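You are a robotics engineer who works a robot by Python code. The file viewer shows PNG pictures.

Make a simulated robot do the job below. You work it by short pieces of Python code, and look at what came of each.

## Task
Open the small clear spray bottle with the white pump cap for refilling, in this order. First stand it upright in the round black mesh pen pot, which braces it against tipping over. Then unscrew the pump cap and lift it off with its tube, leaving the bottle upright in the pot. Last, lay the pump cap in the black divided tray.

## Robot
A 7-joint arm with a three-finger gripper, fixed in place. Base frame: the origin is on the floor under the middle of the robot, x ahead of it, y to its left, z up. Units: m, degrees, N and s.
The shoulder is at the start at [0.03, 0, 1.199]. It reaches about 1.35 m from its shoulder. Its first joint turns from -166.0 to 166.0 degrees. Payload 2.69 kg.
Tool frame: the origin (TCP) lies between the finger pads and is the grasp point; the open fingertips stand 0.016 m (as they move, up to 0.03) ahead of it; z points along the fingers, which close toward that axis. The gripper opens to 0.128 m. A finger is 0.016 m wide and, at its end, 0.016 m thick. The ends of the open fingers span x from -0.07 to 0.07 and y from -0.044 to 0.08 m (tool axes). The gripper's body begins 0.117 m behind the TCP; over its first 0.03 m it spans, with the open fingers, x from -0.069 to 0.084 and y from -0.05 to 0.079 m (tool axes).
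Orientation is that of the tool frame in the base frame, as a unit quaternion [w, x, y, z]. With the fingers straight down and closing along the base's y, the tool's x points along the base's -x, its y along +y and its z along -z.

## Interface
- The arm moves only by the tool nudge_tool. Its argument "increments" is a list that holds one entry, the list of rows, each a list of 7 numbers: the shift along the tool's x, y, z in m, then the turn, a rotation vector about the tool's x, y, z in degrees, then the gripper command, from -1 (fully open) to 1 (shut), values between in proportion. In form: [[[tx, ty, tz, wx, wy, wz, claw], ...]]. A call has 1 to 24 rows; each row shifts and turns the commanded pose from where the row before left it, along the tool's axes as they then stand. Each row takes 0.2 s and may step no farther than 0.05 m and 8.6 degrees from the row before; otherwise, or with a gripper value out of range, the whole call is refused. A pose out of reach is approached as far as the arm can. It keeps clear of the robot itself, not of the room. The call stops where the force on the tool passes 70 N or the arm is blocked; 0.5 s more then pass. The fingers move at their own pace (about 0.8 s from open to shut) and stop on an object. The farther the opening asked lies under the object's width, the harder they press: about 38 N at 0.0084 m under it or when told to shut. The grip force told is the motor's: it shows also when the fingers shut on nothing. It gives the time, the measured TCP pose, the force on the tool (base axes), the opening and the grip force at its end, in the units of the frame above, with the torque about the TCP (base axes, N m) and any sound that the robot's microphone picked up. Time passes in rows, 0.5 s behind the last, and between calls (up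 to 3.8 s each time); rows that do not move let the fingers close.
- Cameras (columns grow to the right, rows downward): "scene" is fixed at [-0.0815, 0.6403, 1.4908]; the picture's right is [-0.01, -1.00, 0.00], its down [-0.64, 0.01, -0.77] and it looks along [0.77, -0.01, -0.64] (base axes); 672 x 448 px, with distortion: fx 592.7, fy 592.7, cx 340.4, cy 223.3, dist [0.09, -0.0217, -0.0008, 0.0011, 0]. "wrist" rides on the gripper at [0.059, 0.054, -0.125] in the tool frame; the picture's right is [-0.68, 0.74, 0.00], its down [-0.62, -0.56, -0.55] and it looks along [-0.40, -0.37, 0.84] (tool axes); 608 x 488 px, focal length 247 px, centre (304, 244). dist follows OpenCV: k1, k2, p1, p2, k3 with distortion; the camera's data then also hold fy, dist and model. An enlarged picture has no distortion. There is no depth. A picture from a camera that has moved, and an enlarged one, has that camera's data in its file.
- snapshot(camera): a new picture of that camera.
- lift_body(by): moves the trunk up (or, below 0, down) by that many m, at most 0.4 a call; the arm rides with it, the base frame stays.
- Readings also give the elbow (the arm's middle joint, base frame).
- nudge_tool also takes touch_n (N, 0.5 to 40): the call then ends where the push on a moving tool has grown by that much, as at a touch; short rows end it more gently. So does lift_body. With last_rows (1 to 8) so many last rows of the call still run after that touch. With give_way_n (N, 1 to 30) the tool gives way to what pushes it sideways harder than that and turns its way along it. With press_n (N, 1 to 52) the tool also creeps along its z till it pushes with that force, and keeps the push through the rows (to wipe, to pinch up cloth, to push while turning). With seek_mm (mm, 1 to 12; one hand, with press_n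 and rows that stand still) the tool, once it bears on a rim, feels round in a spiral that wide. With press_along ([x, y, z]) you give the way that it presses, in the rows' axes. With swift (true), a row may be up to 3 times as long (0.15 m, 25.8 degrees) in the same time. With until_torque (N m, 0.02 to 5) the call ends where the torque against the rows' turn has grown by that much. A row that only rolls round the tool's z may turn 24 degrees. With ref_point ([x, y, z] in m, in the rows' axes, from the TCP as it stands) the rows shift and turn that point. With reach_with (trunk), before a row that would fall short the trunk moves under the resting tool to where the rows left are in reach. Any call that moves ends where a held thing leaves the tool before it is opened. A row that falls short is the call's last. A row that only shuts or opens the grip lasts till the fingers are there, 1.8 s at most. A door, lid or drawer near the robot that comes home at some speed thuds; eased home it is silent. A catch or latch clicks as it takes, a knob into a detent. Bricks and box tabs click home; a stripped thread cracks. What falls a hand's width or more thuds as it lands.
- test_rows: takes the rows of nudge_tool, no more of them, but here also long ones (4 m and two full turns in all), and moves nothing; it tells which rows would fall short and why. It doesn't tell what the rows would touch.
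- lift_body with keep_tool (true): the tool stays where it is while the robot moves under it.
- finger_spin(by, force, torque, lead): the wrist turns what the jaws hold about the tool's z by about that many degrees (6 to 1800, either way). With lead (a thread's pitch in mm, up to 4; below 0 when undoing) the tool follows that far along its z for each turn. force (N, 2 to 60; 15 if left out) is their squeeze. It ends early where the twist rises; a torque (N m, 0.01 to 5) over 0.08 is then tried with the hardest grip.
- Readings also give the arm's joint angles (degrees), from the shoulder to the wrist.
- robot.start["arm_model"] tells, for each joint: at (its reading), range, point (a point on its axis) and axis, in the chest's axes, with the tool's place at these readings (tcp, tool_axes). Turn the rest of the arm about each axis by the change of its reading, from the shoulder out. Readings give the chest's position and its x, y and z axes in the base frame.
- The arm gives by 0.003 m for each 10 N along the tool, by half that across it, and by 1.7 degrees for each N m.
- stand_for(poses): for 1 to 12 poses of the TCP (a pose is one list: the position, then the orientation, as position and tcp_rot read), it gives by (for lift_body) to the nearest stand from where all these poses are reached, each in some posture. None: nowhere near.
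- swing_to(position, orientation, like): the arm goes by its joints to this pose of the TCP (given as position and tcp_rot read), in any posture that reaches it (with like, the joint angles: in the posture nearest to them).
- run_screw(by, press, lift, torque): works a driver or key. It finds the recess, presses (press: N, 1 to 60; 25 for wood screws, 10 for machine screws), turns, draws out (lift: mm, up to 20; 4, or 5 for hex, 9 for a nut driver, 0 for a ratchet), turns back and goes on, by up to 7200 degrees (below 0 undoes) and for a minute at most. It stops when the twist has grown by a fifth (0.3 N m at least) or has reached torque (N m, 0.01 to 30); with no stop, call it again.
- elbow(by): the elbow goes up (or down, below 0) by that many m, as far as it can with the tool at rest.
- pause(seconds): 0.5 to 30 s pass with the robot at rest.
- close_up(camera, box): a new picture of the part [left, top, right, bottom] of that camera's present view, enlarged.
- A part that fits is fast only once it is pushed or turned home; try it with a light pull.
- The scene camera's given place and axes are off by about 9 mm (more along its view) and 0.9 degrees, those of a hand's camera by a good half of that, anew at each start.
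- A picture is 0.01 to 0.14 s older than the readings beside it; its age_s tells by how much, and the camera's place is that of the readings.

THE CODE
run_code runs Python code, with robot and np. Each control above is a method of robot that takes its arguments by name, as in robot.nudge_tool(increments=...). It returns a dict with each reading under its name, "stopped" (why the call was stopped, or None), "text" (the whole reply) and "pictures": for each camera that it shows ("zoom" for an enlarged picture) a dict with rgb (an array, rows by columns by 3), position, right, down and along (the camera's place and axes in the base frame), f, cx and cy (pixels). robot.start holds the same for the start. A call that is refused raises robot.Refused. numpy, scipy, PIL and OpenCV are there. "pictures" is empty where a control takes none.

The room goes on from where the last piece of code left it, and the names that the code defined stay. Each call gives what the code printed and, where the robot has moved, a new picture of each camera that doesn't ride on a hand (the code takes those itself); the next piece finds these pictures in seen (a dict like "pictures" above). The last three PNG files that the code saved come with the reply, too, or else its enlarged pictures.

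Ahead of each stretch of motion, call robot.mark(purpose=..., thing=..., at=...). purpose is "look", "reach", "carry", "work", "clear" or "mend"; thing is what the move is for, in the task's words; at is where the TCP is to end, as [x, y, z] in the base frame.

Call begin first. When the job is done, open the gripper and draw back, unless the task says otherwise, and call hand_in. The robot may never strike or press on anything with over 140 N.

Request:
begin()

```text
The code runs in /workdir/runs/start0.
time: 0.0
position: [0.7079, 0.3851, 1.1156]
tcp_rot: [0.0, 0.0, 1.0, 0.0]
force: [-0.5, -0.5, -0.7]
moment: [0.01, -0.01, -0.01]
width: 0.1281
gripper_force: 0.1
joint angles: [-29.6, 22.7, 19.2, 80.2, 0.0, 57.9, 29.6]
elbow: [0.3101, 0.1601, 1.6274]
trunk travel left (down, up): [-0.146, 0.204]
chest position: [0.0001, -0.0, 1.1977]
chest axes: [[1.0, 0.0004, -0.0001], [-0.0004, 1.0, -0.0001], [0.0001, 0.0001, 1.0]]
at 0 s; pictures: scene
```

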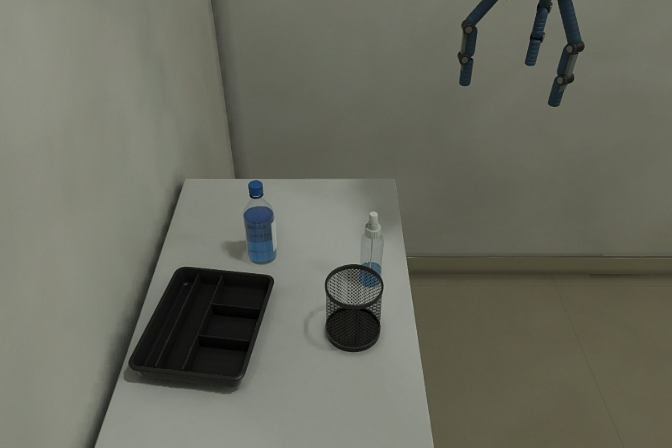

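```python
from PIL import Image
import json
s=robot.start
for k,v in s.items():
    if k!='pictures': print(k, v)
for k,v in s['pictures'].items():
    print(k,{a:b for a,b in v.items() if a!='rgb'})
w=robot.snapshot(camera='wrist')
print({a:b for a,b in w['pictures']['wrist'].items() if a!='rgb'})
w0=w['pictures']['wrist']
Image.fromarray(w0['rgb']).save('w0.png')
z=robot.close_up(camera='scene',box=[300,195,420,365])
z0=z['pictures']['zoom']
print({a:b for a,b in z0.items() if a!='rgb'}, z0['rgb'].shape)
Image.fromarray(z0['rgb']).save('z0.png')
z=robot.close_up(camera='scene',box=[342,205,402,295])
z1=z['pictures']['zoom']
Image.fromarray(z1['rgb']).save('z1.png')
```

```text
stopped None
text time: 0.0
position: [0.7079, 0.3851, 1.1156]
tcp_rot: [0.0, 0.0, 1.0, 0.0]
force: [-0.5, -0.5, -0.7]
moment: [0.01, -0.01, -0.01]
width: 0.1281
gripper_force: 0.1
joint angles: [-29.6, 22.7, 19.2, 80.2, 0.0, 57.9, 29.6]
elbow: [0.3101, 0.1601, 1.6274]
trunk travel left (down, up): [-0.146, 0.204]
chest position: [0.0001, -0.0, 1.1977]
chest axes: [[1.0, 0.0004, -0.0001], [-0.0004, 1.0, -0.0001], [0.0001, 0.0001, 1.0]]
time 0.0
position [0.7079, 0.3851, 1.1156]
tcp_rot [0.0, 0.0, 1.0, 0.0]
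force [-0.5, -0.5, -0.7]
moment [0.01, -0.01, -0.01]
width 0.1281
gripper_force 0.1
joint angles [-29.6, 22.7, 19.2, 80.2, 0.0, 57.9, 29.6]
elbow [0.3101, 0.1601, 1.6274]
trunk travel left (down, up) [-0.146, 0.204]
chest position [0.0001, -0.0, 1.1977]
chest axes [[1.0, 0.0004, -0.0001], [-0.0004, 1.0, -0.0001], [0.0001, 0.0001, 1.0]]
arm_model {'at': [-29.63, 22.74, 19.16, 80.22, 0.0, 57.88, 29.6], 'range': [[-164.0, 164.0], [-84.0, 118.0], [-26.0, 95.0], [2.0, 147.0], [-164.0, 164.0], [-115.0, 115.0], [-172.0, 172.0]], 'point': [[0.0299, -0.0001, -0.1777], [0.0299, -0.0001, 0.0003], [0.1225, 0.0525, 0.2545], [0.3116, 0.1601, 0.4296], [0.4522, 0.2401, 0.3811], [0.7069, 0.385, 0.1972], [0.707, 0.385, 0.1272]], 'axis': [[0.0001, 0.0001, -1.0], [-0.4944, 0.8692, 0.0], [-0.4944, 0.8692, 0.0], [-0.4944, 0.8692, 0.0], [0.7362, 0.4187, -0.5316], [-0.4944, 0.8692, 0.0], [0.0001, 0.0, -1.0]], 'slides': [False, False, False, False, False, False, False], 'tcp': [0.707, 0.385, -0.0828], 'tool_axes': [[-1.0, -0.0005, -0.0001], [-0.0005, 1.0, 0.0], [0.0001, 0.0, -1.0]]}
scene {'position': array([-0.0815,  0.6403,  1.4908]), 'right': array([-0.0096, -1.    ,  0.    ]), 'down': array([-0.6405,  0.0062, -0.7679]), 'along': array([ 0.7679, -0.0074, -0.6406]), 'f': 592.7, 'cx': 340.4, 'cy': 223.3, 'fy': 592.7, 'dist': array([ 0.09  , -0.0217, -0.0008,  0.0011,  0.    ]), 'model': 'radial', 'age_s': 0.081}
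wrist {'position': array([0.6468, 0.4394, 1.2401]), 'right': array([ 0.6755,  0.7374, -0.0008]), 'down': array([ 0.6163, -0.564 ,  0.5497]), 'along': array([ 0.4049, -0.3718, -0.8354]), 'f': 247.1, 'cx': 304.0, 'cy': 244.0, 'age_s': 0.041}
{'position': array([0.6468, 0.4394, 1.2401]), 'right': array([ 0.6755,  0.7374, -0.0008]), 'down': array([ 0.6163, -0.564 ,  0.5497]), 'along': array([ 0.4049, -0.3718, -0.8354]), 'f': 247.1, 'cx': 304.0, 'cy': 244.0, 'age_s': 0.041}
{'position': array([-0.0815,  0.6403,  1.4908]), 'right': array([-0.0096, -1.    ,  0.    ]), 'down': array([-0.6405,  0.0062, -0.7679]), 'along': array([ 0.7679, -0.0074, -0.6406]), 'f': 1568.3, 'cx': 284.3, 'cy': 74.8, 'age_s': 0.081} (448, 672, 3)
at 0 s; pictures: w0.png, z0.png, z1.png
```

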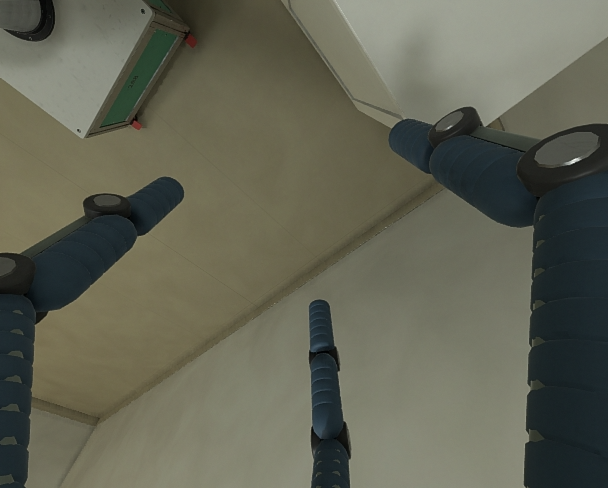

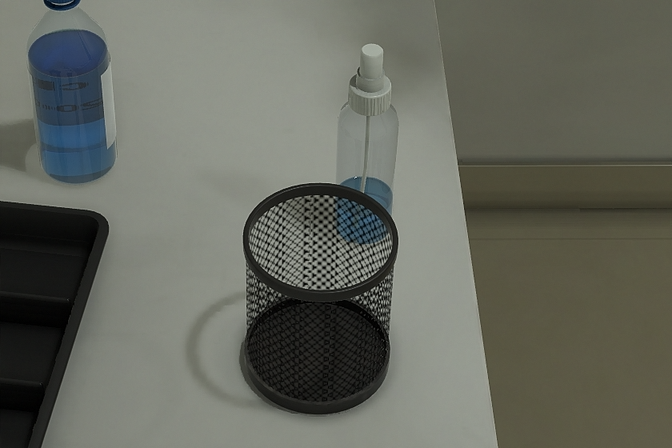

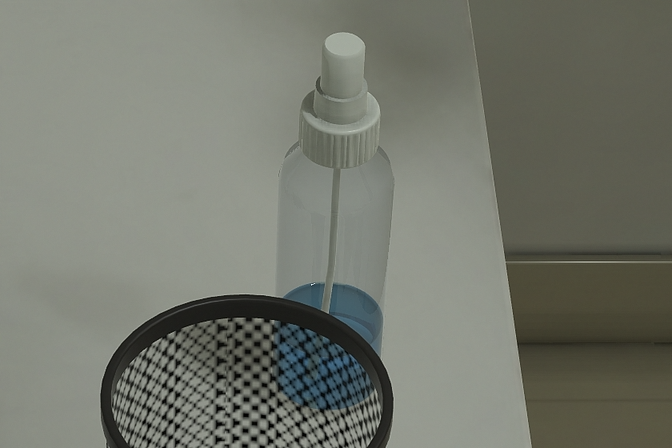

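```python
def zoom(cam,box,name):
    z=robot.close_up(camera=cam,box=box)['pictures']['zoom']
    Image.fromarray(z['rgb']).save(name)
    print(name,{a:b for a,b in z.items() if a!='rgb'})
    return z
print({a:b for a,b in z1.items() if a!='rgb'})
z2=zoom('scene',[110,250,300,400],'z2.png')
z3=zoom('scene',[440,0,620,120],'z3.png')
z4=zoom('scene',[310,255,400,360],'z4.png')
```

```text
{'position': array([-0.0815,  0.6403,  1.4908]), 'right': array([-0.0096, -1.    ,  0.    ]), 'down': array([-0.6405,  0.0062, -0.7679]), 'along': array([ 0.7679, -0.0074, -0.6406]), 'f': 2953.5, 'cx': 178.6, 'cy': 90.9, 'age_s': 0.081}
z2.png {'position': array([-0.0815,  0.6403,  1.4908]), 'right': array([-0.0096, -1.    ,  0.    ]), 'down': array([-0.6405,  0.0062, -0.7679]), 'along': array([ 0.7679, -0.0074, -0.6406]), 'f': 1782.6, 'cx': 738.7, 'cy': -79.6, 'age_s': 0.081}
z3.png {'position': array([-0.0815,  0.6403,  1.4908]), 'right': array([-0.0096, -1.    ,  0.    ]), 'down': array([-0.6405,  0.0062, -0.7679]), 'along': array([ 0.7679, -0.0074, -0.6406]), 'f': 2233.0, 'cx': -363.9, 'cy': 828.3, 'age_s': 0.081}
z4.png {'position': array([-0.0815,  0.6403,  1.4908]), 'right': array([-0.0096, -1.    ,  0.    ]), 'down': array([-0.6405,  0.0062, -0.7679]), 'along': array([ 0.7679, -0.0074, -0.6406]), 'f': 2541.3, 'cx': 273.3, 'cy': -135.8, 'age_s': 0.081}
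at 0 s; pictures: z2.png, z3.png, z4.png
```

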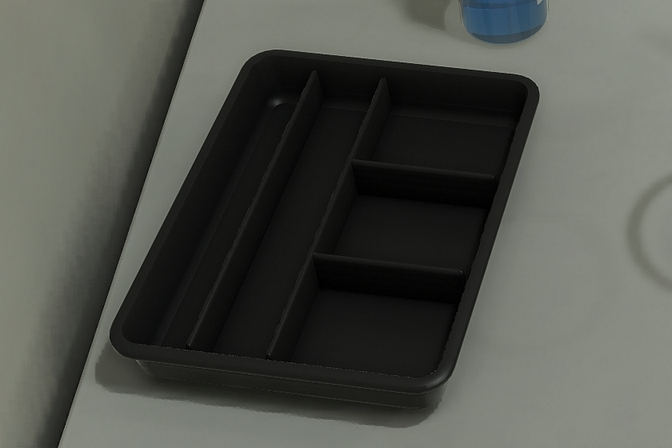

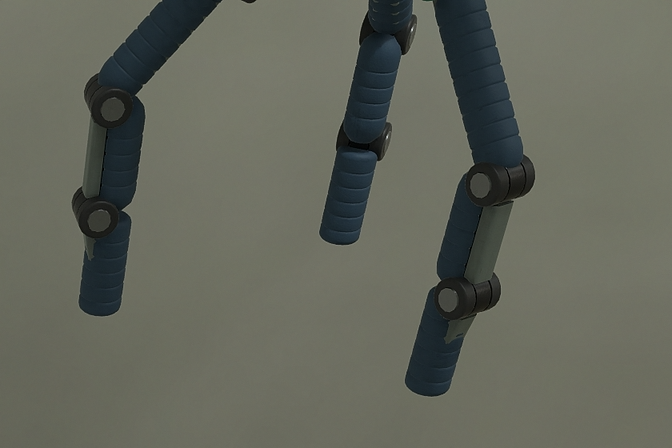

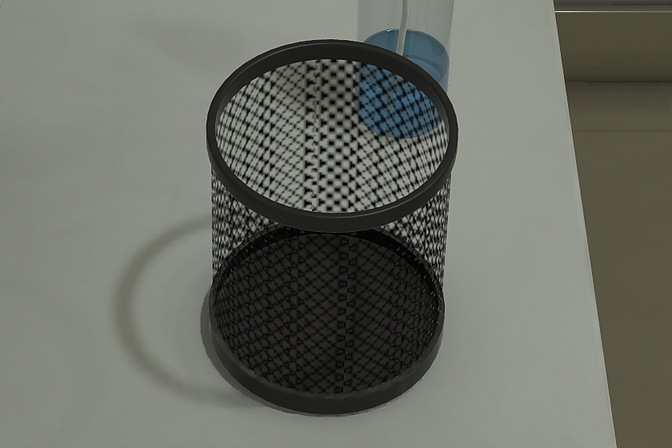

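```python
import cv2
from scipy.spatial.transform import Rotation as Rot
sc=robot.start['pictures']['scene']
def ray(p,u,v):
    if 'dist' in p and p['dist'] is not None:
        K=np.array([[p['f'],0,p['cx']],[0,p.get('fy',p['f']),p['cy']],[0,0,1]])
        x,y=cv2.undistortPoints(np.array([[[u,v]]],float),K,np.array(p['dist']))[0,0]
    else:
        x,y=(u-p['cx'])/p['f'],(v-p['cy'])/p['f']
    d=x*np.array(p['right'])+y*np.array(p['down'])+np.array(p['along'])
    return np.array(p['position']),d/np.linalg.norm(d)
def onz(p,u,v,z):
    o,d=ray(p,u,v); return o+d*(z-o[2])/d[2]
def proj(p,X):
    X=np.atleast_2d(X)-np.array(p['position'])
    c=np.stack([X@p['right'],X@p['down'],X@p['along']],1)
    if 'dist' in p and p['dist'] is not None:
        K=np.array([[p['f'],0,p['cx']],[0,p.get('fy',p['f']),p['cy']],[0,0,1]])
        return cv2.projectPoints(c,np.zeros(3),np.zeros(3),K,np.array(p['dist']))[0][:,0]
    return np.stack([p['cx']+p['f']*c[:,0]/c[:,2],p['cy']+p['f']*c[:,1]/c[:,2]],1)
def tri(*obs):
    A=np.zeros((3,3));b=np.zeros(3)
    rs=[ray(*o) for o in obs]
    for o,d in rs:
        M=np.eye(3)-np.outer(d,d);A+=M;b+=M@o
    X=np.linalg.solve(A,b)
    return X,[float(np.linalg.norm(np.cross(X-o,d))) for o,d in rs]
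np.set_printoptions(precision=4,suppress=True)
zw=zoom('wrist',[300,0,608,200],'zw.png')
for z in [0.7,0.72,0.75,0.78,0.8,0.85]:
    print(z,'scene',onz(sc,396,179,z),onz(sc,433,447,z),onz(sc,185,179,z),'wrist',onz(w0,338,0,z),onz(w0,408,118,z),onz(w0,607,33,z),onz(w0,502,117,z))
```

```text
zw.png {'position': array([0.6468, 0.4394, 1.2401]), 'right': array([ 0.6755,  0.7374, -0.0008]), 'down': array([ 0.6163, -0.564 ,  0.5497]), 'along': array([ 0.4049, -0.3718, -0.8354]), 'f': 487.8, 'cx': 7.9, 'cy': 481.7, 'age_s': 0.041}
0.7 scene [1.0231 0.5027 0.7   ] [0.369  0.5046 0.7   ] [1.0269 0.9829 0.7   ] wrist [0.6034 0.5517 0.7   ] [0.8283 0.5488 0.7   ] [0.9392 0.8588 0.7   ] [0.9507 0.6851 0.7   ]
0.72 scene [0.9952 0.5062 0.72  ] [0.3576 0.508  0.72  ] [0.9988 0.9742 0.72  ] wrist [0.605  0.5475 0.72  ] [0.8215 0.5448 0.72  ] [0.9284 0.8433 0.72  ] [0.9395 0.676  0.72  ]
0.75 scene [0.9533 0.5114 0.75  ] [0.3405 0.5132 0.75  ] [0.9568 0.9612 0.75  ] wrist [0.6074 0.5413 0.75  ] [0.8115 0.5387 0.75  ] [0.9121 0.82   0.75  ] [0.9226 0.6624 0.75  ]
0.78 scene [0.9114 0.5166 0.78  ] [0.3235 0.5183 0.78  ] [0.9147 0.9482 0.78  ] wrist [0.6098 0.5351 0.78  ] [0.8014 0.5326 0.78  ] [0.8959 0.7967 0.78  ] [0.9057 0.6487 0.78  ]
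0.8 scene [0.8834 0.5201 0.8   ] [0.3121 0.5217 0.8   ] [0.8867 0.9396 0.8   ] wrist [0.6114 0.5309 0.8   ] [0.7947 0.5286 0.8   ] [0.8851 0.7812 0.8   ] [0.8944 0.6396 0.8   ]
0.85 scene [0.8136 0.5288 0.85  ] [0.2836 0.5303 0.85  ] [0.8166 0.9179 0.85  ] wrist [0.6155 0.5205 0.85  ] [0.7779 0.5184 0.85  ] [0.858  0.7423 0.85  ] [0.8663 0.6169 0.85  ]
at 0 s; pictures: zw.png
```

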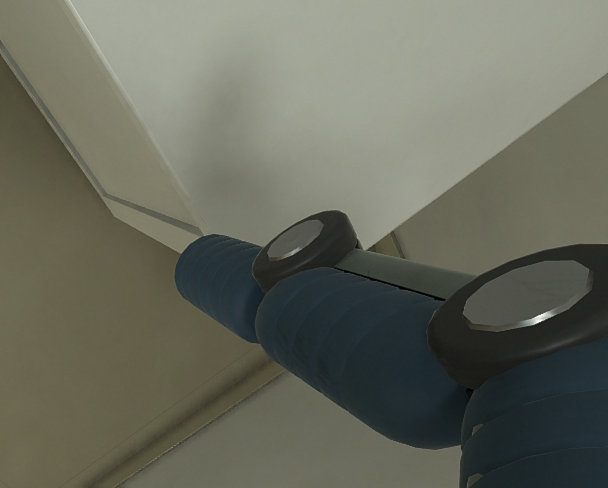

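```python
tips=np.array([[0.7079,0.4571,1.0996],[0.7703,0.3491,1.0996],[0.6455,0.3491,1.0996]])
print(proj(z3,tips)); print(proj(w0,tips))
for z in [0.78,0.80,0.82]:
    b=onz(z1,328,372,z); print('z',z,'bottle base',b)
    o,d=ray(z1,344,43); t=(b[0]-o[0])/d[0]; print(' top',o+t*d)
    o,d=ray(z1,340,113); t=(b[0]-o[0])/d[0]; print(' collar top',o+t*d, 'diam',81/z1['f']*(t*d@z1['along']))
    o,d=ray(z1,339,143); t=(b[0]-o[0])/d[0]; print(' collar bot',o+t*d)
    o,d=ray(z1,335,190); t=(b[0]-o[0])/d[0]; print(' shoulder',o+t*d, 'diam',116/z1['f']*(t*d@z1['along']))
    p=onz(z4,327,318,z); print(' pot base',p, np.linalg.norm(onz(z4,209,318,z)-onz(z4,446,318,z)))
    o,d=ray(z4,332,130); t=(p[0]-o[0])/d[0]; print(' pot top',o+t*d,'diam',251/z4['f']*(t*d@z1['along']))
    print(' tray',[onz(z2,u,v,z+0.035) for u,v in [(255,48),(545,78),(445,392),(105,350)]])
    print(' water',onz(sc,262,254,z))
```

```text
[[ 93.093  291.3631]
 [333.0029 220.145 ]
 [418.6508 368.3677]]
[[403.2494 153.6436]
 [324.8418 305.2479]
 [193.3576 199.4742]]
z 0.78 bottle base [0.6221 0.5831 0.78  ]
 top [0.6221 0.5829 0.9225]
 collar top [0.6221 0.5831 0.8944] diam 0.025306236996120383
 collar bot [0.6221 0.583  0.8821]
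 shoulder [0.6221 0.5836 0.8622] diam 0.03705158966678056
 pot base [0.5156 0.6152 0.78  ] 0.08523822219211899
 pot top [0.5156 0.6149 0.8765] diam 0.08417555204674197
 tray [array([0.6226, 0.8972, 0.815 ]), array([0.5979, 0.7374, 0.815 ]), array([0.3991, 0.7676, 0.815 ]), array([0.4235, 0.9264, 0.815 ])]
 water [0.6875 0.7709 0.78  ]
z 0.8 bottle base [0.6023 0.5847 0.8   ]
 top [0.6023 0.5845 0.9385]
 collar top [0.6023 0.5847 0.9112] diam 0.02459418755897574
 collar bot [0.6023 0.5846 0.8992]
 shoulder [0.6023 0.5852 0.8799] diam 0.036009057599622966
 pot base [0.4988 0.6159 0.8   ] 0.08283984790421485
 pot top [0.4988 0.6156 0.8937] diam 0.08180707843822362
 tray [array([0.6017, 0.8896, 0.835 ]), array([0.5778, 0.7345, 0.835 ]), array([0.3849, 0.7639, 0.835 ]), array([0.4085, 0.918 , 0.835 ])]
 water [0.6659 0.7673 0.8   ]
z 0.82 bottle base [0.5825 0.5864 0.82  ]
 top [0.5825 0.5861 0.9545]
 collar top [0.5825 0.5863 0.928 ] diam 0.02388213812183111
 collar bot [0.5825 0.5862 0.9163]
 shoulder [0.5825 0.5868 0.8976] diam 0.03496652553246539
 pot base [0.482  0.6166 0.82  ] 0.08044147361631049
 pot top [0.482  0.6163 0.911 ] diam 0.07943860482970529
 tray [array([0.5809, 0.882 , 0.855 ]), array([0.5577, 0.7317, 0.855 ]), array([0.3706, 0.7601, 0.855 ]), array([0.3936, 0.9095, 0.855 ])]
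 water [0.6442 0.7636 0.82  ]
at 0 s; pictures: none, as the robot has not moved
```

```python
def Rq(q): return Rot.from_quat([q[1],q[2],q[3],q[0]])
def qR(R):
    q=R.as_quat(); return [q[3],q[0],q[1],q[2]]
def claw_for(w): return float(np.clip(1-w/0.064,-1,1))
st={'p':np.array(robot.start['position']),'R':Rq(robot.start['tcp_rot']),'c':-1.0}
log=[]
def upd(r,c=None,show=True):
    st['p']=np.array(r['position']);st['R']=Rq(r['tcp_rot']);st['r']=r
    if c is not None: st['c']=c
    log.append({k:v for k,v in r.items() if k!='pictures'})
    if show: print(r['text'])
def rows_from(poses,p0=None,R0=None):
    p=st['p'] if p0 is None else p0; R=st['R'] if R0 is None else R0
    rows=[]
    for (pn,Rn,c) in poses:
        d=R.inv().apply(np.array(pn)-p); w=(R.inv()*Rn).as_rotvec(degrees=True)
        rows.append([float(x) for x in (*d,*w,c)]); p=np.array(pn);R=Rn
    return rows
def ease(n,a=0.25):
    t=(np.arange(n)+0.5)/n
    v=np.minimum(1,np.minimum(t,1-t)/a); s=np.cumsum(v); return s/s[-1]
def line(p1,R1,c1,n,a=0.25):
    p0,R0,c0=st['p'],st['R'],st['c']; w=(R0.inv()*R1).as_rotvec()
    return [(p0+(np.array(p1)-p0)*s,R0*Rot.from_rotvec(w*s),c0+(c1-c0)*s) for s in ease(n,a)]
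def go(poses,**kw):
    r=robot.nudge_tool(increments=[rows_from(poses)],**kw); upd(r,poses[-1][2]); return r
Rdown=Rq([0,0,1,0])
def Rz(a): return Rdown*Rot.from_rotvec([0,0,a],degrees=True)
shots={}
def wshot(name):
    r=robot.snapshot(camera='wrist'); p=r['pictures']['wrist']; p['tp']=st['p'].copy(); p['tR']=st['R']
    shots[name]=p; Image.fromarray(p['rgb']).save(name+'.png'); return p
w0['tp']=st['p'].copy(); w0['tR']=st['R']; shots['w0']=w0
# enlarged views of the open fingers, for calibration
f0=[robot.close_up(camera='wrist',box=b)['pictures']['zoom'] for b in ([370,90,500,194],[270,280,400,384],[70,160,200,264])]
tgt=[0.605,0.587,1.035]
P=line(tgt,Rz(90),claw_for(0.052),15)
print(robot.test_rows(increments=[rows_from(P)])['text'])
robot.mark(purpose='reach',thing='small clear spray bottle',at=tgt)
r=go(P)
w1=wshot('w1')
z5=zoom('scene',[300,110,450,300],'z5.png')
```

```text
every row is in reach
time: 3.5
position: [0.6038, 0.5881, 1.035]
tcp_rot: [0.0, 0.707, 0.707, -0.001]
force: [-0.3, -0.4, 0.5]
moment: [-0.01, 0.02, 0.0]
width: 0.0524
gripper_force: 0.1
joint angles: [-45.6, 30.5, 20.3, 74.8, 0.0, 54.5, 135.6]
elbow: [0.2955, 0.2728, 1.5753]
joints allow a turn about the tool's z of: [30.0, -300.0]
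trunk travel left (down, up): [-0.146, 0.204]
chest position: [0.0, 0.0002, 1.1977]
chest axes: [[1.0, 0.0004, 0.0], [-0.0004, 1.0, -0.0003], [0.0, 0.0003, 1.0]]
z5.png {'position': array([-0.0815,  0.6403,  1.4908]), 'right': array([-0.0096, -1.    ,  0.    ]), 'down': array([-0.6405,  0.0062, -0.7679]), 'along': array([ 0.7679, -0.0074, -0.6406]), 'f': 1401.8, 'cx': 254.5, 'cy': 266.7, 'age_s': 0.101}
at 4 s; pictures: scene, w1.png, z5.png
```

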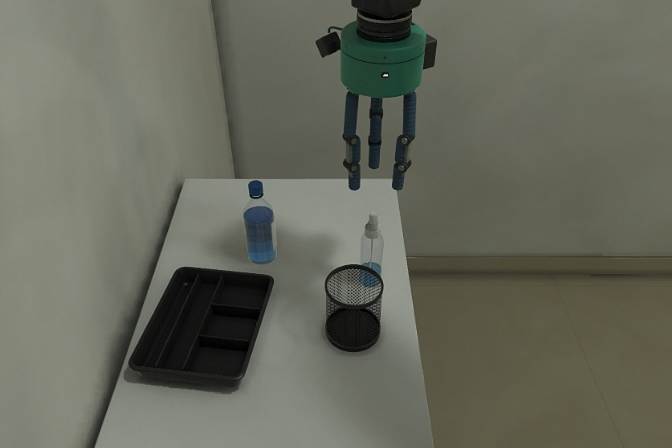

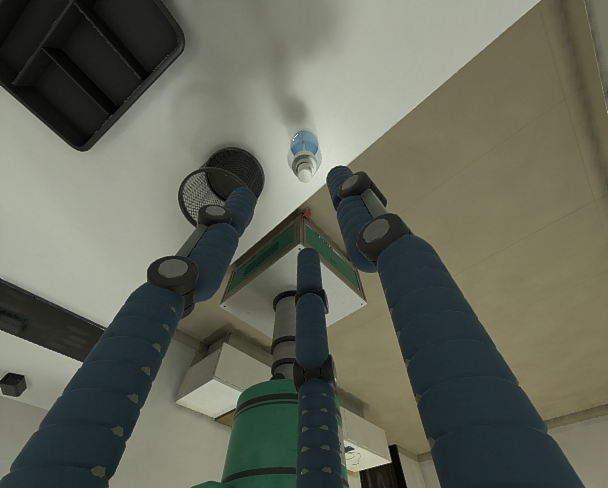

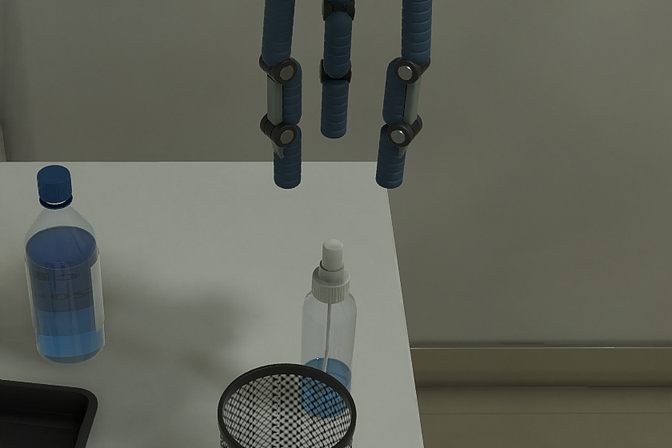

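```python
a1=zoom('wrist',[255,115,355,195],'a1.png')
a2=zoom('wrist',[165,135,285,231],'a2.png')
a3=zoom('wrist',[0,0,200,160],'a3.png')
def gam(p,name,g=0.5):
    Image.fromarray((255*(p['rgb']/255.)**g).astype(np.uint8)).save(name)
gam(a3,'a3.png')
```

```text
a1.png {'position': array([0.658 , 0.6463, 1.1598]), 'right': array([ 0.736 , -0.677 , -0.0006]), 'down': array([-0.5643, -0.6142,  0.5517]), 'along': array([-0.3738, -0.4057, -0.8341]), 'f': 1502.3, 'cx': 297.9, 'cy': 785.1, 'age_s': 0.028}
a2.png {'position': array([0.658 , 0.6463, 1.1598]), 'right': array([ 0.736 , -0.677 , -0.0006]), 'down': array([-0.5643, -0.6142,  0.5517]), 'along': array([-0.3738, -0.4057, -0.8341]), 'f': 1251.9, 'cx': 704.3, 'cy': 553.1, 'age_s': 0.028}
a3.png {'position': array([0.658 , 0.6463, 1.1598]), 'right': array([ 0.736 , -0.677 , -0.0006]), 'down': array([-0.5643, -0.6142,  0.5517]), 'along': array([-0.3738, -0.4057, -0.8341]), 'f': 751.2, 'cx': 924.2, 'cy': 741.8, 'age_s': 0.028}
at 4 s; pictures: a1.png, a2.png, a3.png
```

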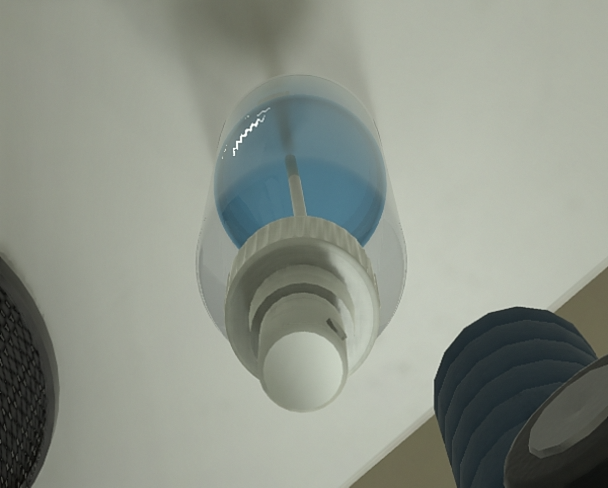

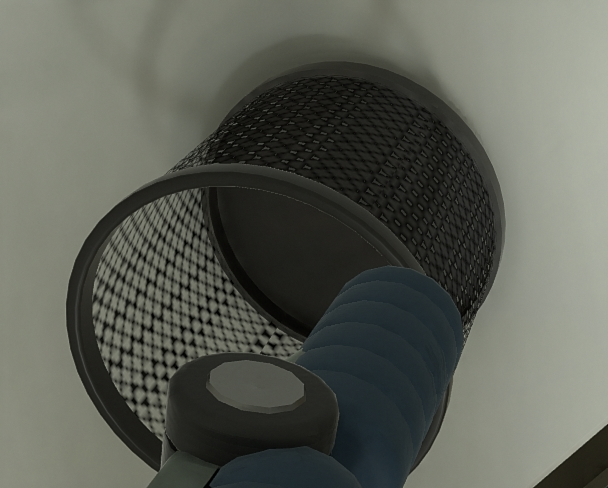

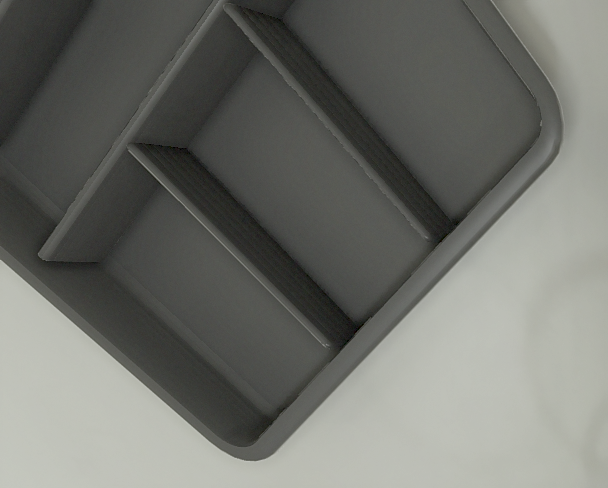

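```python
a4=zoom('wrist',[215,155,365,275],'a4.png')
z6=zoom('scene',[335,125,420,200],'z6.png')
im=np.concatenate([f['rgb'] for f in f0],1); Image.fromarray(im).save('f0.png')
print([(f['f'],f['cx'],f['cy']) for f in f0])
```

```text
a4.png {'position': array([0.658 , 0.6463, 1.1598]), 'right': array([ 0.736 , -0.677 , -0.0006]), 'down': array([-0.5643, -0.6142,  0.5517]), 'along': array([-0.3738, -0.4057, -0.8341]), 'f': 1001.5, 'cx': 360.7, 'cy': 361.5, 'age_s': 0.028}
z6.png {'position': array([-0.0815,  0.6403,  1.4908]), 'right': array([-0.0096, -1.    ,  0.    ]), 'down': array([-0.6405,  0.0062, -0.7679]), 'along': array([ 0.7679, -0.0074, -0.6406]), 'f': 3551.8, 'cx': 114.1, 'cy': 587.2, 'age_s': 0.101}
[(1155.6, -308.7, 721.0), (1155.6, 159.0, -167.6), (1155.6, 1094.4, 393.7)]
at 4 s; pictures: a4.png, z6.png, f0.png
```

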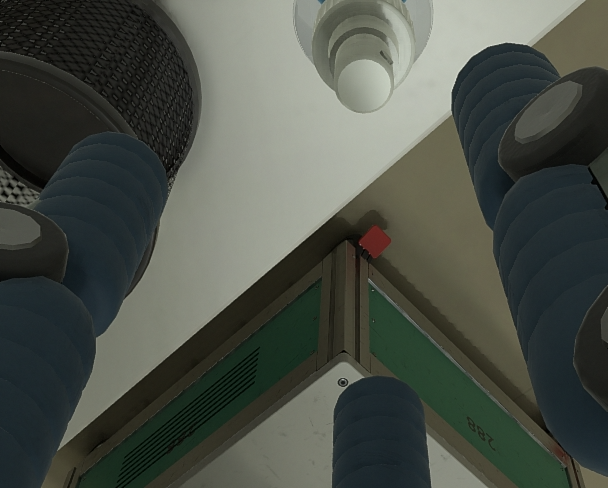

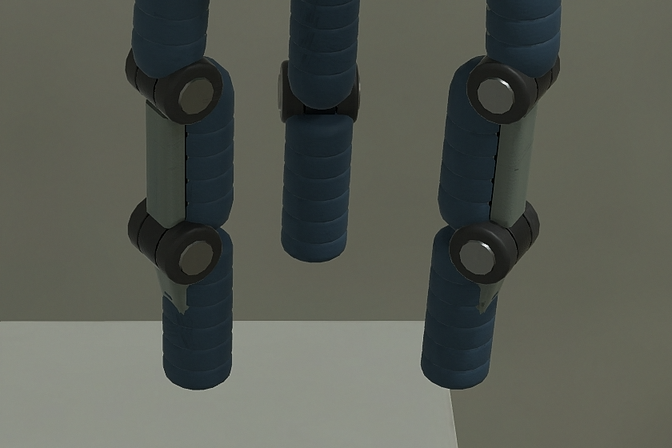

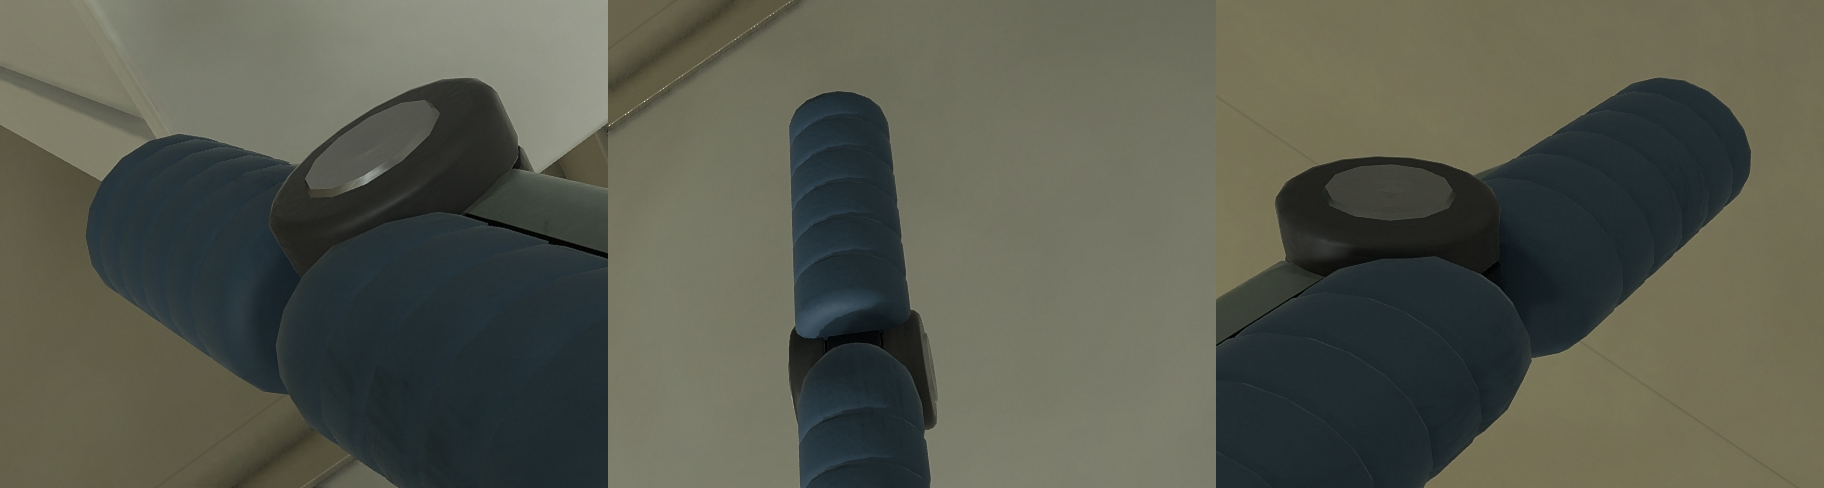

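```python
from scipy.optimize import least_squares
def tag(ps,sh):
    for p in ps: p['tp']=sh['tp'];p['tR']=sh['tR'];p['cam']='wrist'
tag(f0+[zw,w0],w0); tag([a1,a2,a3,a4,w1],w1)
for p in (sc,z0,z1,z2,z3,z4,z5,z6): p['cam']='scene'
z3['tp'],z3['tR']=w0['tp'],w0['tR']; z6['tp'],z6['tR']=w1['tp'],w1['tR']
def corr(p,V):
    q=dict(p)
    if p['cam']=='scene': dp=V['sp'];dR=Rot.from_rotvec(V['sr'])
    else: dp=p['tR'].apply(V['wp']);dR=Rot.from_rotvec(p['tR'].apply(V['wr']))
    q['position']=np.array(p['position'])+dp
    for k in('right','down','along'): q[k]=dR.apply(np.array(p[k]))
    return q
init={'sp':np.zeros(3),'sr':np.zeros(3),'wp':np.zeros(3),'wr':np.zeros(3),'tz':[0.8],'er':[0.525,0.0],'ef':[0.89,0.0],
      'tip0':[0.016],'tip1':[0.029],'fr':[0.0078],'top':[0.6,0.585,0.94],'pot':[0.5,0.616,0.89,0.04],
      't1':[0.4,0.84,0.83],'t2':[0.46,0.83,0.83],'t3':[0.52,0.82,0.83],'t4':[0.45,0.76,0.83],'t5':[0.51,0.75,0.83]}
pts=[('top',a1,302,371),('top',z1,344,43),('t1',a3,42,256),('t1',z2,268,355),('t2',a3,130,147),('t2',z2,314,256),('t3',a3,226,6),('t3',z2,353,162),
     ('t4',a3,328,345),('t4',z2,463,272),('t5',a3,428,238),('t5',z2,495,177)]
FA={'y':90,'mx':210,'px':330}
fing=[(f0[0],'y',0.1281,'tip0',[(180,134),(150,139),(120,158),(95,188),(86,232),(91,264),(105,283)]),
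(f0[1],'mx',0.1281,'tip0',[(182,125),(189,108),(207,96),(230,91),(254,95),(272,106),(280,122)]),
(f0[2],'px',0.1281,'tip0',[(419,84),(444,78),(474,81),(506,99),(528,125),(535,153),(531,180)]),
(a4,'px',0.0524,'tip1',[(72,150),(85,137),(108,131),(135,137),(157,155),(167,180)]),
(a4,'y',0.0524,'tip1',[(452,95),(458,73),(475,53),(497,44),(522,44),(542,53)]),
(a4,'mx',0.0524,'tip1',[(334,408),(342,390),(358,379),(378,376),(400,379),(416,390),(424,406)]),
(z6,'px',0.0524,'tip1',[(163,370),(197,390),(231,370)]),(z6,'mx',0.0524,'tip1',[(421,369),(455,389),(490,369)]),(z6,'y',0.0524,'tip1',[(282,244),(314,262),(347,244)]),
(z3,'y',0.1281,'tip0',[(79,305),(100,316),(121,307)]),(z3,'mx',0.1281,'tip0',[(319,235),(340,245),(359,237)]),(z3,'px',0.1281,'tip0',[(405,384),(428,396),(449,387)])]
rim=[(z4,[(210.5,133),(332,48.5),(454,133),(333,222)]),(a2,[(80,311),(93,255),(155,191),(230,175),(300,186),(360,215),(93,374),(128,426)])]
er=[(zw,80,0),(zw,207,232),(a4,583,0),(a4,62,445),(w1,540,0),(z5,390,190),(z5,425,447),(z0,434,0),(z0,497,447),(sc,433,447)]
ef=[(zw,607,74),(zw,365,250),(z5,100,161),(z5,370,162)]
extra=[]
def solve():
    keys=list(init); sizes=[len(init[k]) for k in keys]
    def un(x):
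        V={};i=0
        for k,n in zip(keys,sizes): V[k]=x[i:i+n].copy();i+=n
        return V
    def res(x):
        V=un(x); R=[]; cache={}
        def C(p):
            if id(p) not in cache: cache[id(p)]=corr(p,V)
            return cache[id(p)]
        R+=list(V['sp']/0.008)+list(V['sr']/np.radians(0.7))+list(V['wp']/0.005)+list(V['wr']/np.radians(0.4))
        R+=[(V['tip0'][0]-0.0155)/0.001,(V['tip1'][0]-0.0285)/0.002,(V['fr'][0]-0.0078)/0.0005]
        for n,p,u,v in pts:
            o,d=ray(C(p),u,v); R+=list(np.cross(V[n]-o,d)/(0.0004 if n=='top' else 0.001))
        for p,fn,wd,tk,uv in fing:
            c=(wd/2+0.008)*np.array([np.cos(np.radians(FA[fn])),np.sin(np.radians(FA[fn]))])
            for u,v in uv:
                o,d=ray(C(p),u,v); o=p['tR'].inv().apply(o-p['tp']); d=p['tR'].inv().apply(d)
                X=o+d*(V[tk][0]-o[2])/d[2]; R.append((np.linalg.norm(X[:2]-c)-V['fr'][0])/0.0007)
        for p,uv in rim:
            for u,v in uv: R.append((np.linalg.norm(onz(C(p),u,v,V['pot'][2])[:2]-V['pot'][:2])-V['pot'][3])/0.0007)
        for p,u,v in er:
            X=onz(C(p),u,v,V['tz'][0]); R.append((X[1]-V['er'][0]-V['er'][1]*(X[0]-0.6))/0.0015)
        for p,u,v in ef:
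            X=onz(C(p),u,v,V['tz'][0]); R.append((X[0]-V['ef'][0]+V['er'][1]*(X[1]-0.7))/0.0015)
        R.append(V['ef'][1])
        R+=[(V[k][2]-V['t2'][2])/0.001 for k in('t3','t4','t5')]
        for e in extra: R+=list(e(V,C))
        return np.array(R)
    x0=np.concatenate([np.array(init[k],float) for k in keys])
    s=least_squares(res,x0,x_scale=0.01)
    sd=un(np.sqrt(np.diag(np.linalg.inv(s.jac.T@s.jac)))); V=un(s.x)
    for k in keys: print(k,V[k],'+-',sd[k])
    print('rms',np.sqrt(np.mean(s.fun**2)),'max',np.abs(s.fun).max(),np.abs(s.fun).argmax(),len(s.fun))
    return V,s
init['wp']=np.array([-0.003,0.003,0.005]); init['sr']=np.array([0,-0.007,0])
V,s_=solve()
print(np.round(s_.fun,1))
```

```text
sp [0.0075 0.0083 0.0001] +- [0.0019 0.0027 0.0027]
sr [-0.0036 -0.0036 -0.0061] +- [0.0024 0.003  0.0027]
wp [-0.0108 -0.0027  0.0103] +- [0.0005 0.0006 0.001 ]
wr [0.0001 0.0015 0.0053] +- [0.0038 0.0026 0.0022]
tz [0.805] +- [0.0025]
er [ 0.5239 -0.0088] +- [0.0009 0.003 ]
ef [0.8938 0.    ] +- [0.0021 1.    ]
tip0 [0.0156] +- [0.0009]
tip1 [0.0263] +- [0.001]
fr [0.0078] +- [0.0001]
top [0.6097 0.5864 0.9427] +- [0.0005 0.0004 0.0011]
pot [0.5067 0.6175 0.8966 0.0392] +- [0.0006 0.0005 0.0012 0.0003]
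t1 [0.4211 0.8495 0.8293] +- [0.0013 0.0012 0.0018]
t2 [0.4782 0.8385 0.8288] +- [0.0012 0.0012 0.0015]
t3 [0.5383 0.8294 0.8288] +- [0.0011 0.0012 0.0016]
t4 [0.4678 0.7671 0.8288] +- [0.0012 0.001  0.0016]
t5 [0.5275 0.7576 0.8287] +- [0.0011 0.001  0.0016]
rms 0.8779593859508164 max 2.547092514957581 121 139
[ 0.9  1.   0.  -0.3 -0.3 -0.5 -2.2 -0.5  2.1  0.   0.2  0.8  0.1 -1.1
 -0.1 -0.8 -0.   0.2  0.5  0.2  0.6 -0.3 -0.   0.2  0.3 -0.1  0.2 -0.3
  0.   0.2  0.2 -0.2  0.2 -0.   0.   0.   0.  -0.   0.  -0.1  0.   0.1
  0.1 -0.1  0.1 -0.  -0.  -0.   0.   0.   0.   1.2  1.3  1.2  1.1  0.2
  0.1 -0.2  1.5  1.6  1.3  0.9  0.1 -0.5 -0.9  2.   1.2  0.6 -0.4 -1.3
 -2.3 -2.2 -1.9 -1.4 -0.7  0.2  1.   1.5 -1.4 -1.8 -1.7 -1.6 -0.9 -0.
 -1.  -0.9 -0.8 -0.7  0.2  0.8  1.3 -0.3  0.4  0.5 -0.5  1.   1.1 -0.9
  0.5  1.2  0.7 -1.6  0.5  0.6  0.5  0.   0.8 -0.1 -0.8  1.4  0.  -0.3
 -0.  -0.1 -0.8 -0.7 -0.7 -0.1  0.8  0.4 -0.1  2.5 -2.3  0.8  0.1  1.4
 -1.  -1.   0.6 -0.5 -0.5  0.  -0.2  0.7 -0.5  0.   0.   0.  -0.1]
at 4 s; pictures: none, as the robot has not moved
```

```python
tgt=[0.6095,0.5864,0.935]
robot.mark(purpose='reach',thing='small clear spray bottle',at=tgt)
r=go(line(tgt,Rz(90),claw_for(0.044),8,a=0.4))
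w2=wshot('w2')
b1=zoom('wrist',[225,150,385,300],'b1.png')
z7=zoom('scene',[335,190,410,265],'z7.png')
tag([w2,b1],w2); z7['cam']='scene'; z7['tp'],z7['tR']=w2['tp'],w2['tR']
```

```text
time: 5.7
position: [0.6088, 0.5845, 0.9343]
tcp_rot: [0.0, 0.707, 0.707, 0.002]
force: [-0.1, -0.3, 0.4]
moment: [0.01, -0.01, 0.01]
width: 0.0446
gripper_force: 0.0
joint angles: [-45.3, 35.4, 23.5, 74.0, 0.0, 46.8, 135.3]
elbow: [0.3249, 0.2987, 1.5268]
joints allow a turn about the tool's z of: [30.0, -300.0]
trunk travel left (down, up): [-0.146, 0.204]
chest position: [0.0001, -0.0, 1.1977]
chest axes: [[1.0, 0.0004, -0.0001], [-0.0004, 1.0, -0.0001], [0.0001, 0.0001, 1.0]]
b1.png {'position': array([0.6627, 0.6441, 1.0598]), 'right': array([ 0.736 , -0.6771, -0.0009]), 'down': array([-0.5676, -0.6178,  0.5442]), 'along': array([-0.369 , -0.4   , -0.8389]), 'f': 803.9, 'cx': 300.7, 'cy': 305.8, 'age_s': 0.036}
z7.png {'position': array([-0.0815,  0.6403,  1.4908]), 'right': array([-0.0096, -1.    ,  0.    ]), 'down': array([-0.6405,  0.0062, -0.7679]), 'along': array([ 0.7679, -0.0074, -0.6406]), 'f': 3544.2, 'cx': 144.2, 'cy': 198.8, 'age_s': 0.043}
at 6 s; pictures: scene, w2.png, b1.png, z7.png
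```

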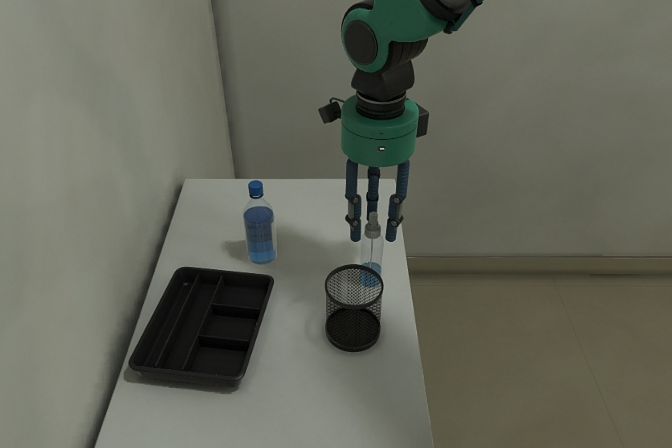

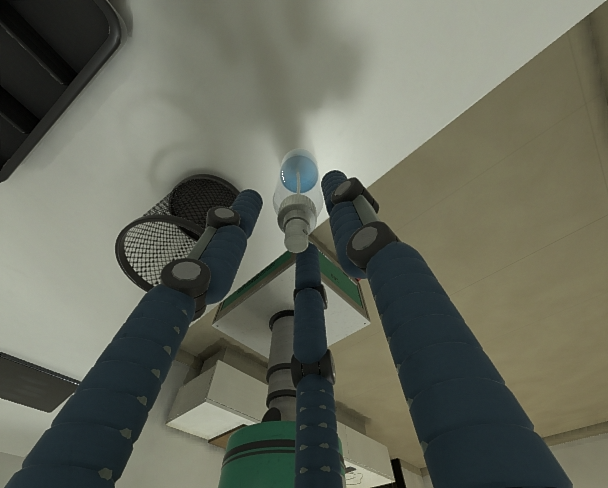

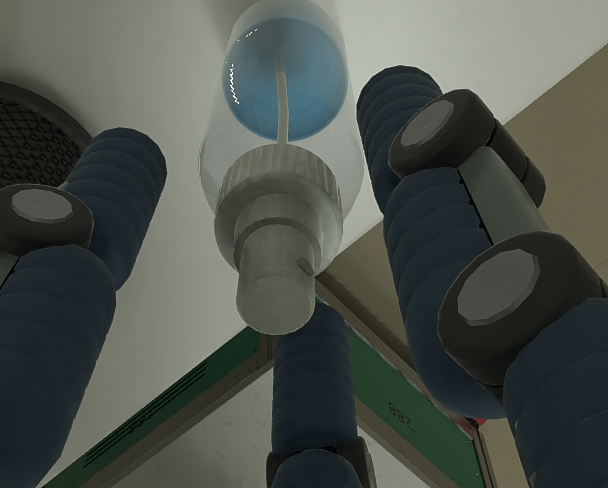

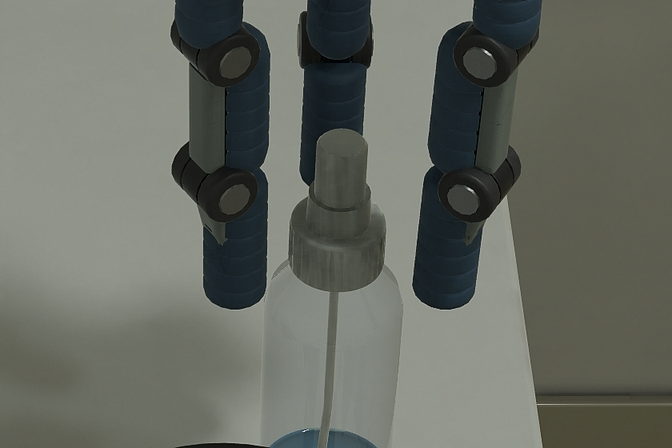

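```python
pts+=[('top',b1,275,304),('top',z7,342,141)]
fing+=[(b1,'px',0.0446,'tip1',[(94,138),(106,130),(125,127),(145,134),(160,149),(167,170)]),
(b1,'y',0.0446,'tip1',[(357,108),(362,90),(375,75),(395,66),(415,67),(431,76)]),
(z7,'px',0.0446,'tip1',[(204,288),(235,309),(266,288)]),(z7,'mx',0.0446,'tip1',[(413,288),(444,309),(475,289)])]
init['ct']=[0.915,0.0125]; init['cb']=[0.903]; init['bb']=[0.018]
def e_col(V,C):
    R=[]
    for p,uv in [(z7,[(336,292),(305,282),(368,282)]),(b1,[(280,144),(245,153),(315,155)])]:
        for u,v in uv: R.append((np.linalg.norm(onz(C(p),u,v,V['cb'][0])[:2]-V['top'][:2])-V['ct'][1])/0.0007)
    for p,uv in [(z7,[(290,222),(386,224),(338,254)]),(b1,[(215,228),(343,228),(279,173)]),(a1,[(225,312),(378,312),(302,237)])]:
        for u,v in uv: R.append((np.linalg.norm(onz(C(p),u,v,V['ct'][0])[:2]-V['top'][:2])-V['ct'][1])/0.0007)
    R.append(V['bb'][0]-0.018)
    return R
extra=[e_col]
V,s_=solve()
```

```text
sp [ 0.009   0.0109 -0.0017] +- [0.0017 0.0026 0.0022]
sr [-0.0092 -0.0035 -0.0072] +- [0.002  0.0026 0.0025]
wp [-0.0104 -0.0028  0.0111] +- [0.0004 0.0005 0.001 ]
wr [ 0.0018 -0.0029  0.0034] +- [0.0029 0.0021 0.0021]
tz [0.8034] +- [0.0022]
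er [ 0.5223 -0.0076] +- [0.0007 0.0029]
ef [ 0.8951 -0.    ] +- [0.002 1.   ]
tip0 [0.0155] +- [0.0009]
tip1 [0.0268] +- [0.0009]
fr [0.0078] +- [0.0001]
top [0.6095 0.5856 0.9423] +- [0.0002 0.0002 0.001 ]
pot [0.5065 0.6165 0.8965 0.0392] +- [0.0005 0.0005 0.0011 0.0003]
t1 [0.4209 0.8472 0.829 ] +- [0.0011 0.001  0.0017]
t2 [0.4777 0.8363 0.8286] +- [0.0011 0.001  0.0014]
t3 [0.5376 0.8272 0.8285] +- [0.001  0.001  0.0015]
t4 [0.4674 0.7653 0.8286] +- [0.0011 0.0009 0.0015]
t5 [0.527  0.7557 0.8286] +- [0.001  0.0009 0.0015]
ct [0.916  0.0117] +- [0.0011 0.0002]
cb [0.9036] +- [0.0011]
bb [0.018] +- [1.]
rms 0.9182945212463507 max 3.0816590430299615 145 179
at 6 s; pictures: none, as the robot has not moved
```

```python
tgt=[0.6094,0.5855,0.9335]
robot.mark(purpose='reach',thing='small clear spray bottle',at=tgt)
Rg=st['R']
P=[(tgt,Rg,claw_for(w)) for w in (0.034,0.026,0.018,0.012,0.012)]
r=go(P)
w3=wshot('w3')
b2=zoom('wrist',[225,150,385,300],'b2.png')
z8=zoom('scene',[335,200,410,295],'z8.png')
```

```text
time: 7.3
position: [0.6101, 0.5849, 0.9336]
tcp_rot: [0.001, 0.707, 0.707, 0.002]
force: [-0.6, 0.1, 1.2]
mean force: [0.16, -0.07, 0.55]
moment: [0.0, 0.0, 0.03]
width: 0.0237
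gripper_force: 36.7
joint angles: [-45.3, 35.5, 23.5, 73.9, -0.1, 46.8, 135.4]
elbow: [0.3249, 0.2987, 1.5268]
joints allow a turn about the tool's z of: [30.0, -300.0]
trunk travel left (down, up): [-0.146, 0.204]
chest position: [0.0001, -0.0, 1.1977]
chest axes: [[1.0, 0.0004, -0.0001], [-0.0004, 1.0, -0.0001], [0.0001, 0.0001, 1.0]]
b2.png {'position': array([0.6631, 0.6439, 1.0574]), 'right': array([ 0.7362, -0.6769,  0.0022]), 'down': array([-0.5687, -0.6167,  0.5443]), 'along': array([-0.367 , -0.4019, -0.8389]), 'f': 803.9, 'cx': 300.7, 'cy': 305.8, 'age_s': 0.023}
z8.png {'position': array([-0.0815,  0.6403,  1.4908]), 'right': array([-0.0096, -1.    ,  0.    ]), 'down': array([-0.6405,  0.0062, -0.7679]), 'along': array([ 0.7679, -0.0074, -0.6406]), 'f': 2796.6, 'cx': 184.7, 'cy': 109.9, 'age_s': 0.097}
at 7 s; pictures: scene, w3.png, b2.png, z8.png
```

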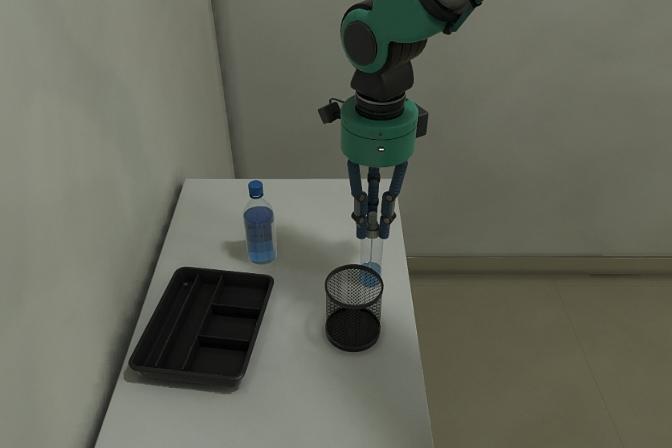

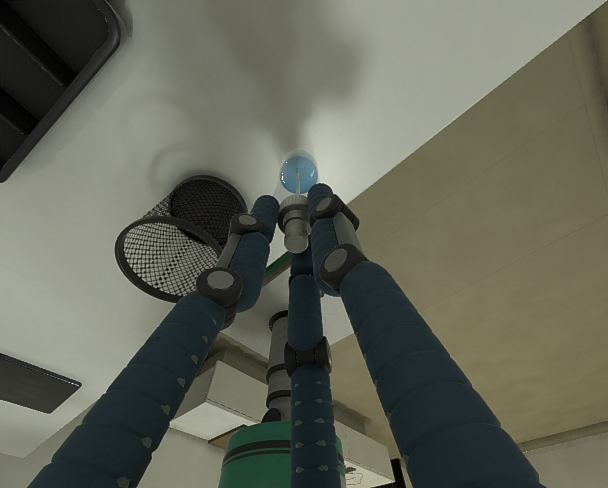

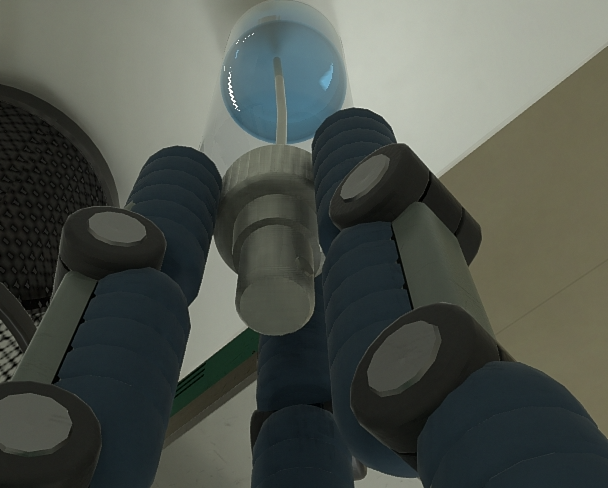

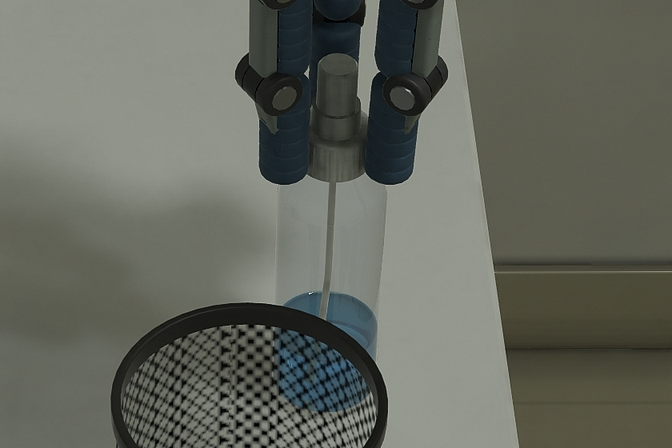

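```python
from scipy.interpolate import PchipInterpolator
def curve(W,n,a=0.2):
    W=np.array(W,float); s=np.r_[0,np.cumsum(np.linalg.norm(np.diff(W[:,:3],axis=0),axis=1))]
    return PchipInterpolator(s/s[-1],W)(ease(n,a))
pot=np.array([0.5065,0.6165]); p0=st['p'].copy(); u=(p0[:2]-pot); D=np.linalg.norm(u); u/=D
W=[[*(pot+u*d),z] for d,z in [(D,p0[2]),(D,0.97),(D-0.006,1.02),(0.082,1.052),(0.045,1.066),(0.013,1.058),(0.001,1.038),(0,1.01),(0,0.947)]]
P=[(p,Rg,st['c']) for p in curve(W,20)]
robot.mark(purpose='carry',thing='small clear spray bottle',at=[0.5065,0.6165,0.936])
r=go(P)
w4=wshot('w4')
z9=zoom('scene',[305,225,405,360],'z9.png')
```

```text
time: 11.6
position: [0.5073, 0.6197, 0.9467]
tcp_rot: [-0.002, 0.707, 0.707, 0.0]
force: [0.4, 0.3, 0.2]
moment: [0.04, 0.01, 0.0]
width: 0.0237
gripper_force: 36.3
joint angles: [-52.3, 29.9, 25.7, 79.5, 0.4, 44.8, 142.0]
elbow: [0.2663, 0.3084, 1.5556]
joints allow a turn about the tool's z of: [30.0, -310.0]
trunk travel left (down, up): [-0.146, 0.204]
chest position: [0.0001, 0.0001, 1.1977]
chest axes: [[1.0, 0.0004, -0.0001], [-0.0004, 1.0, -0.0001], [0.0001, 0.0001, 1.0]]
z9.png {'position': array([-0.0815,  0.6403,  1.4908]), 'right': array([-0.0096, -1.    ,  0.    ]), 'down': array([-0.6405,  0.0062, -0.7679]), 'along': array([ 0.7679, -0.0074, -0.6406]), 'f': 1974.9, 'cx': 287.4, 'cy': -5.7, 'age_s': 0.047}
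at 12 s; pictures: scene, w4.png, z9.png
```

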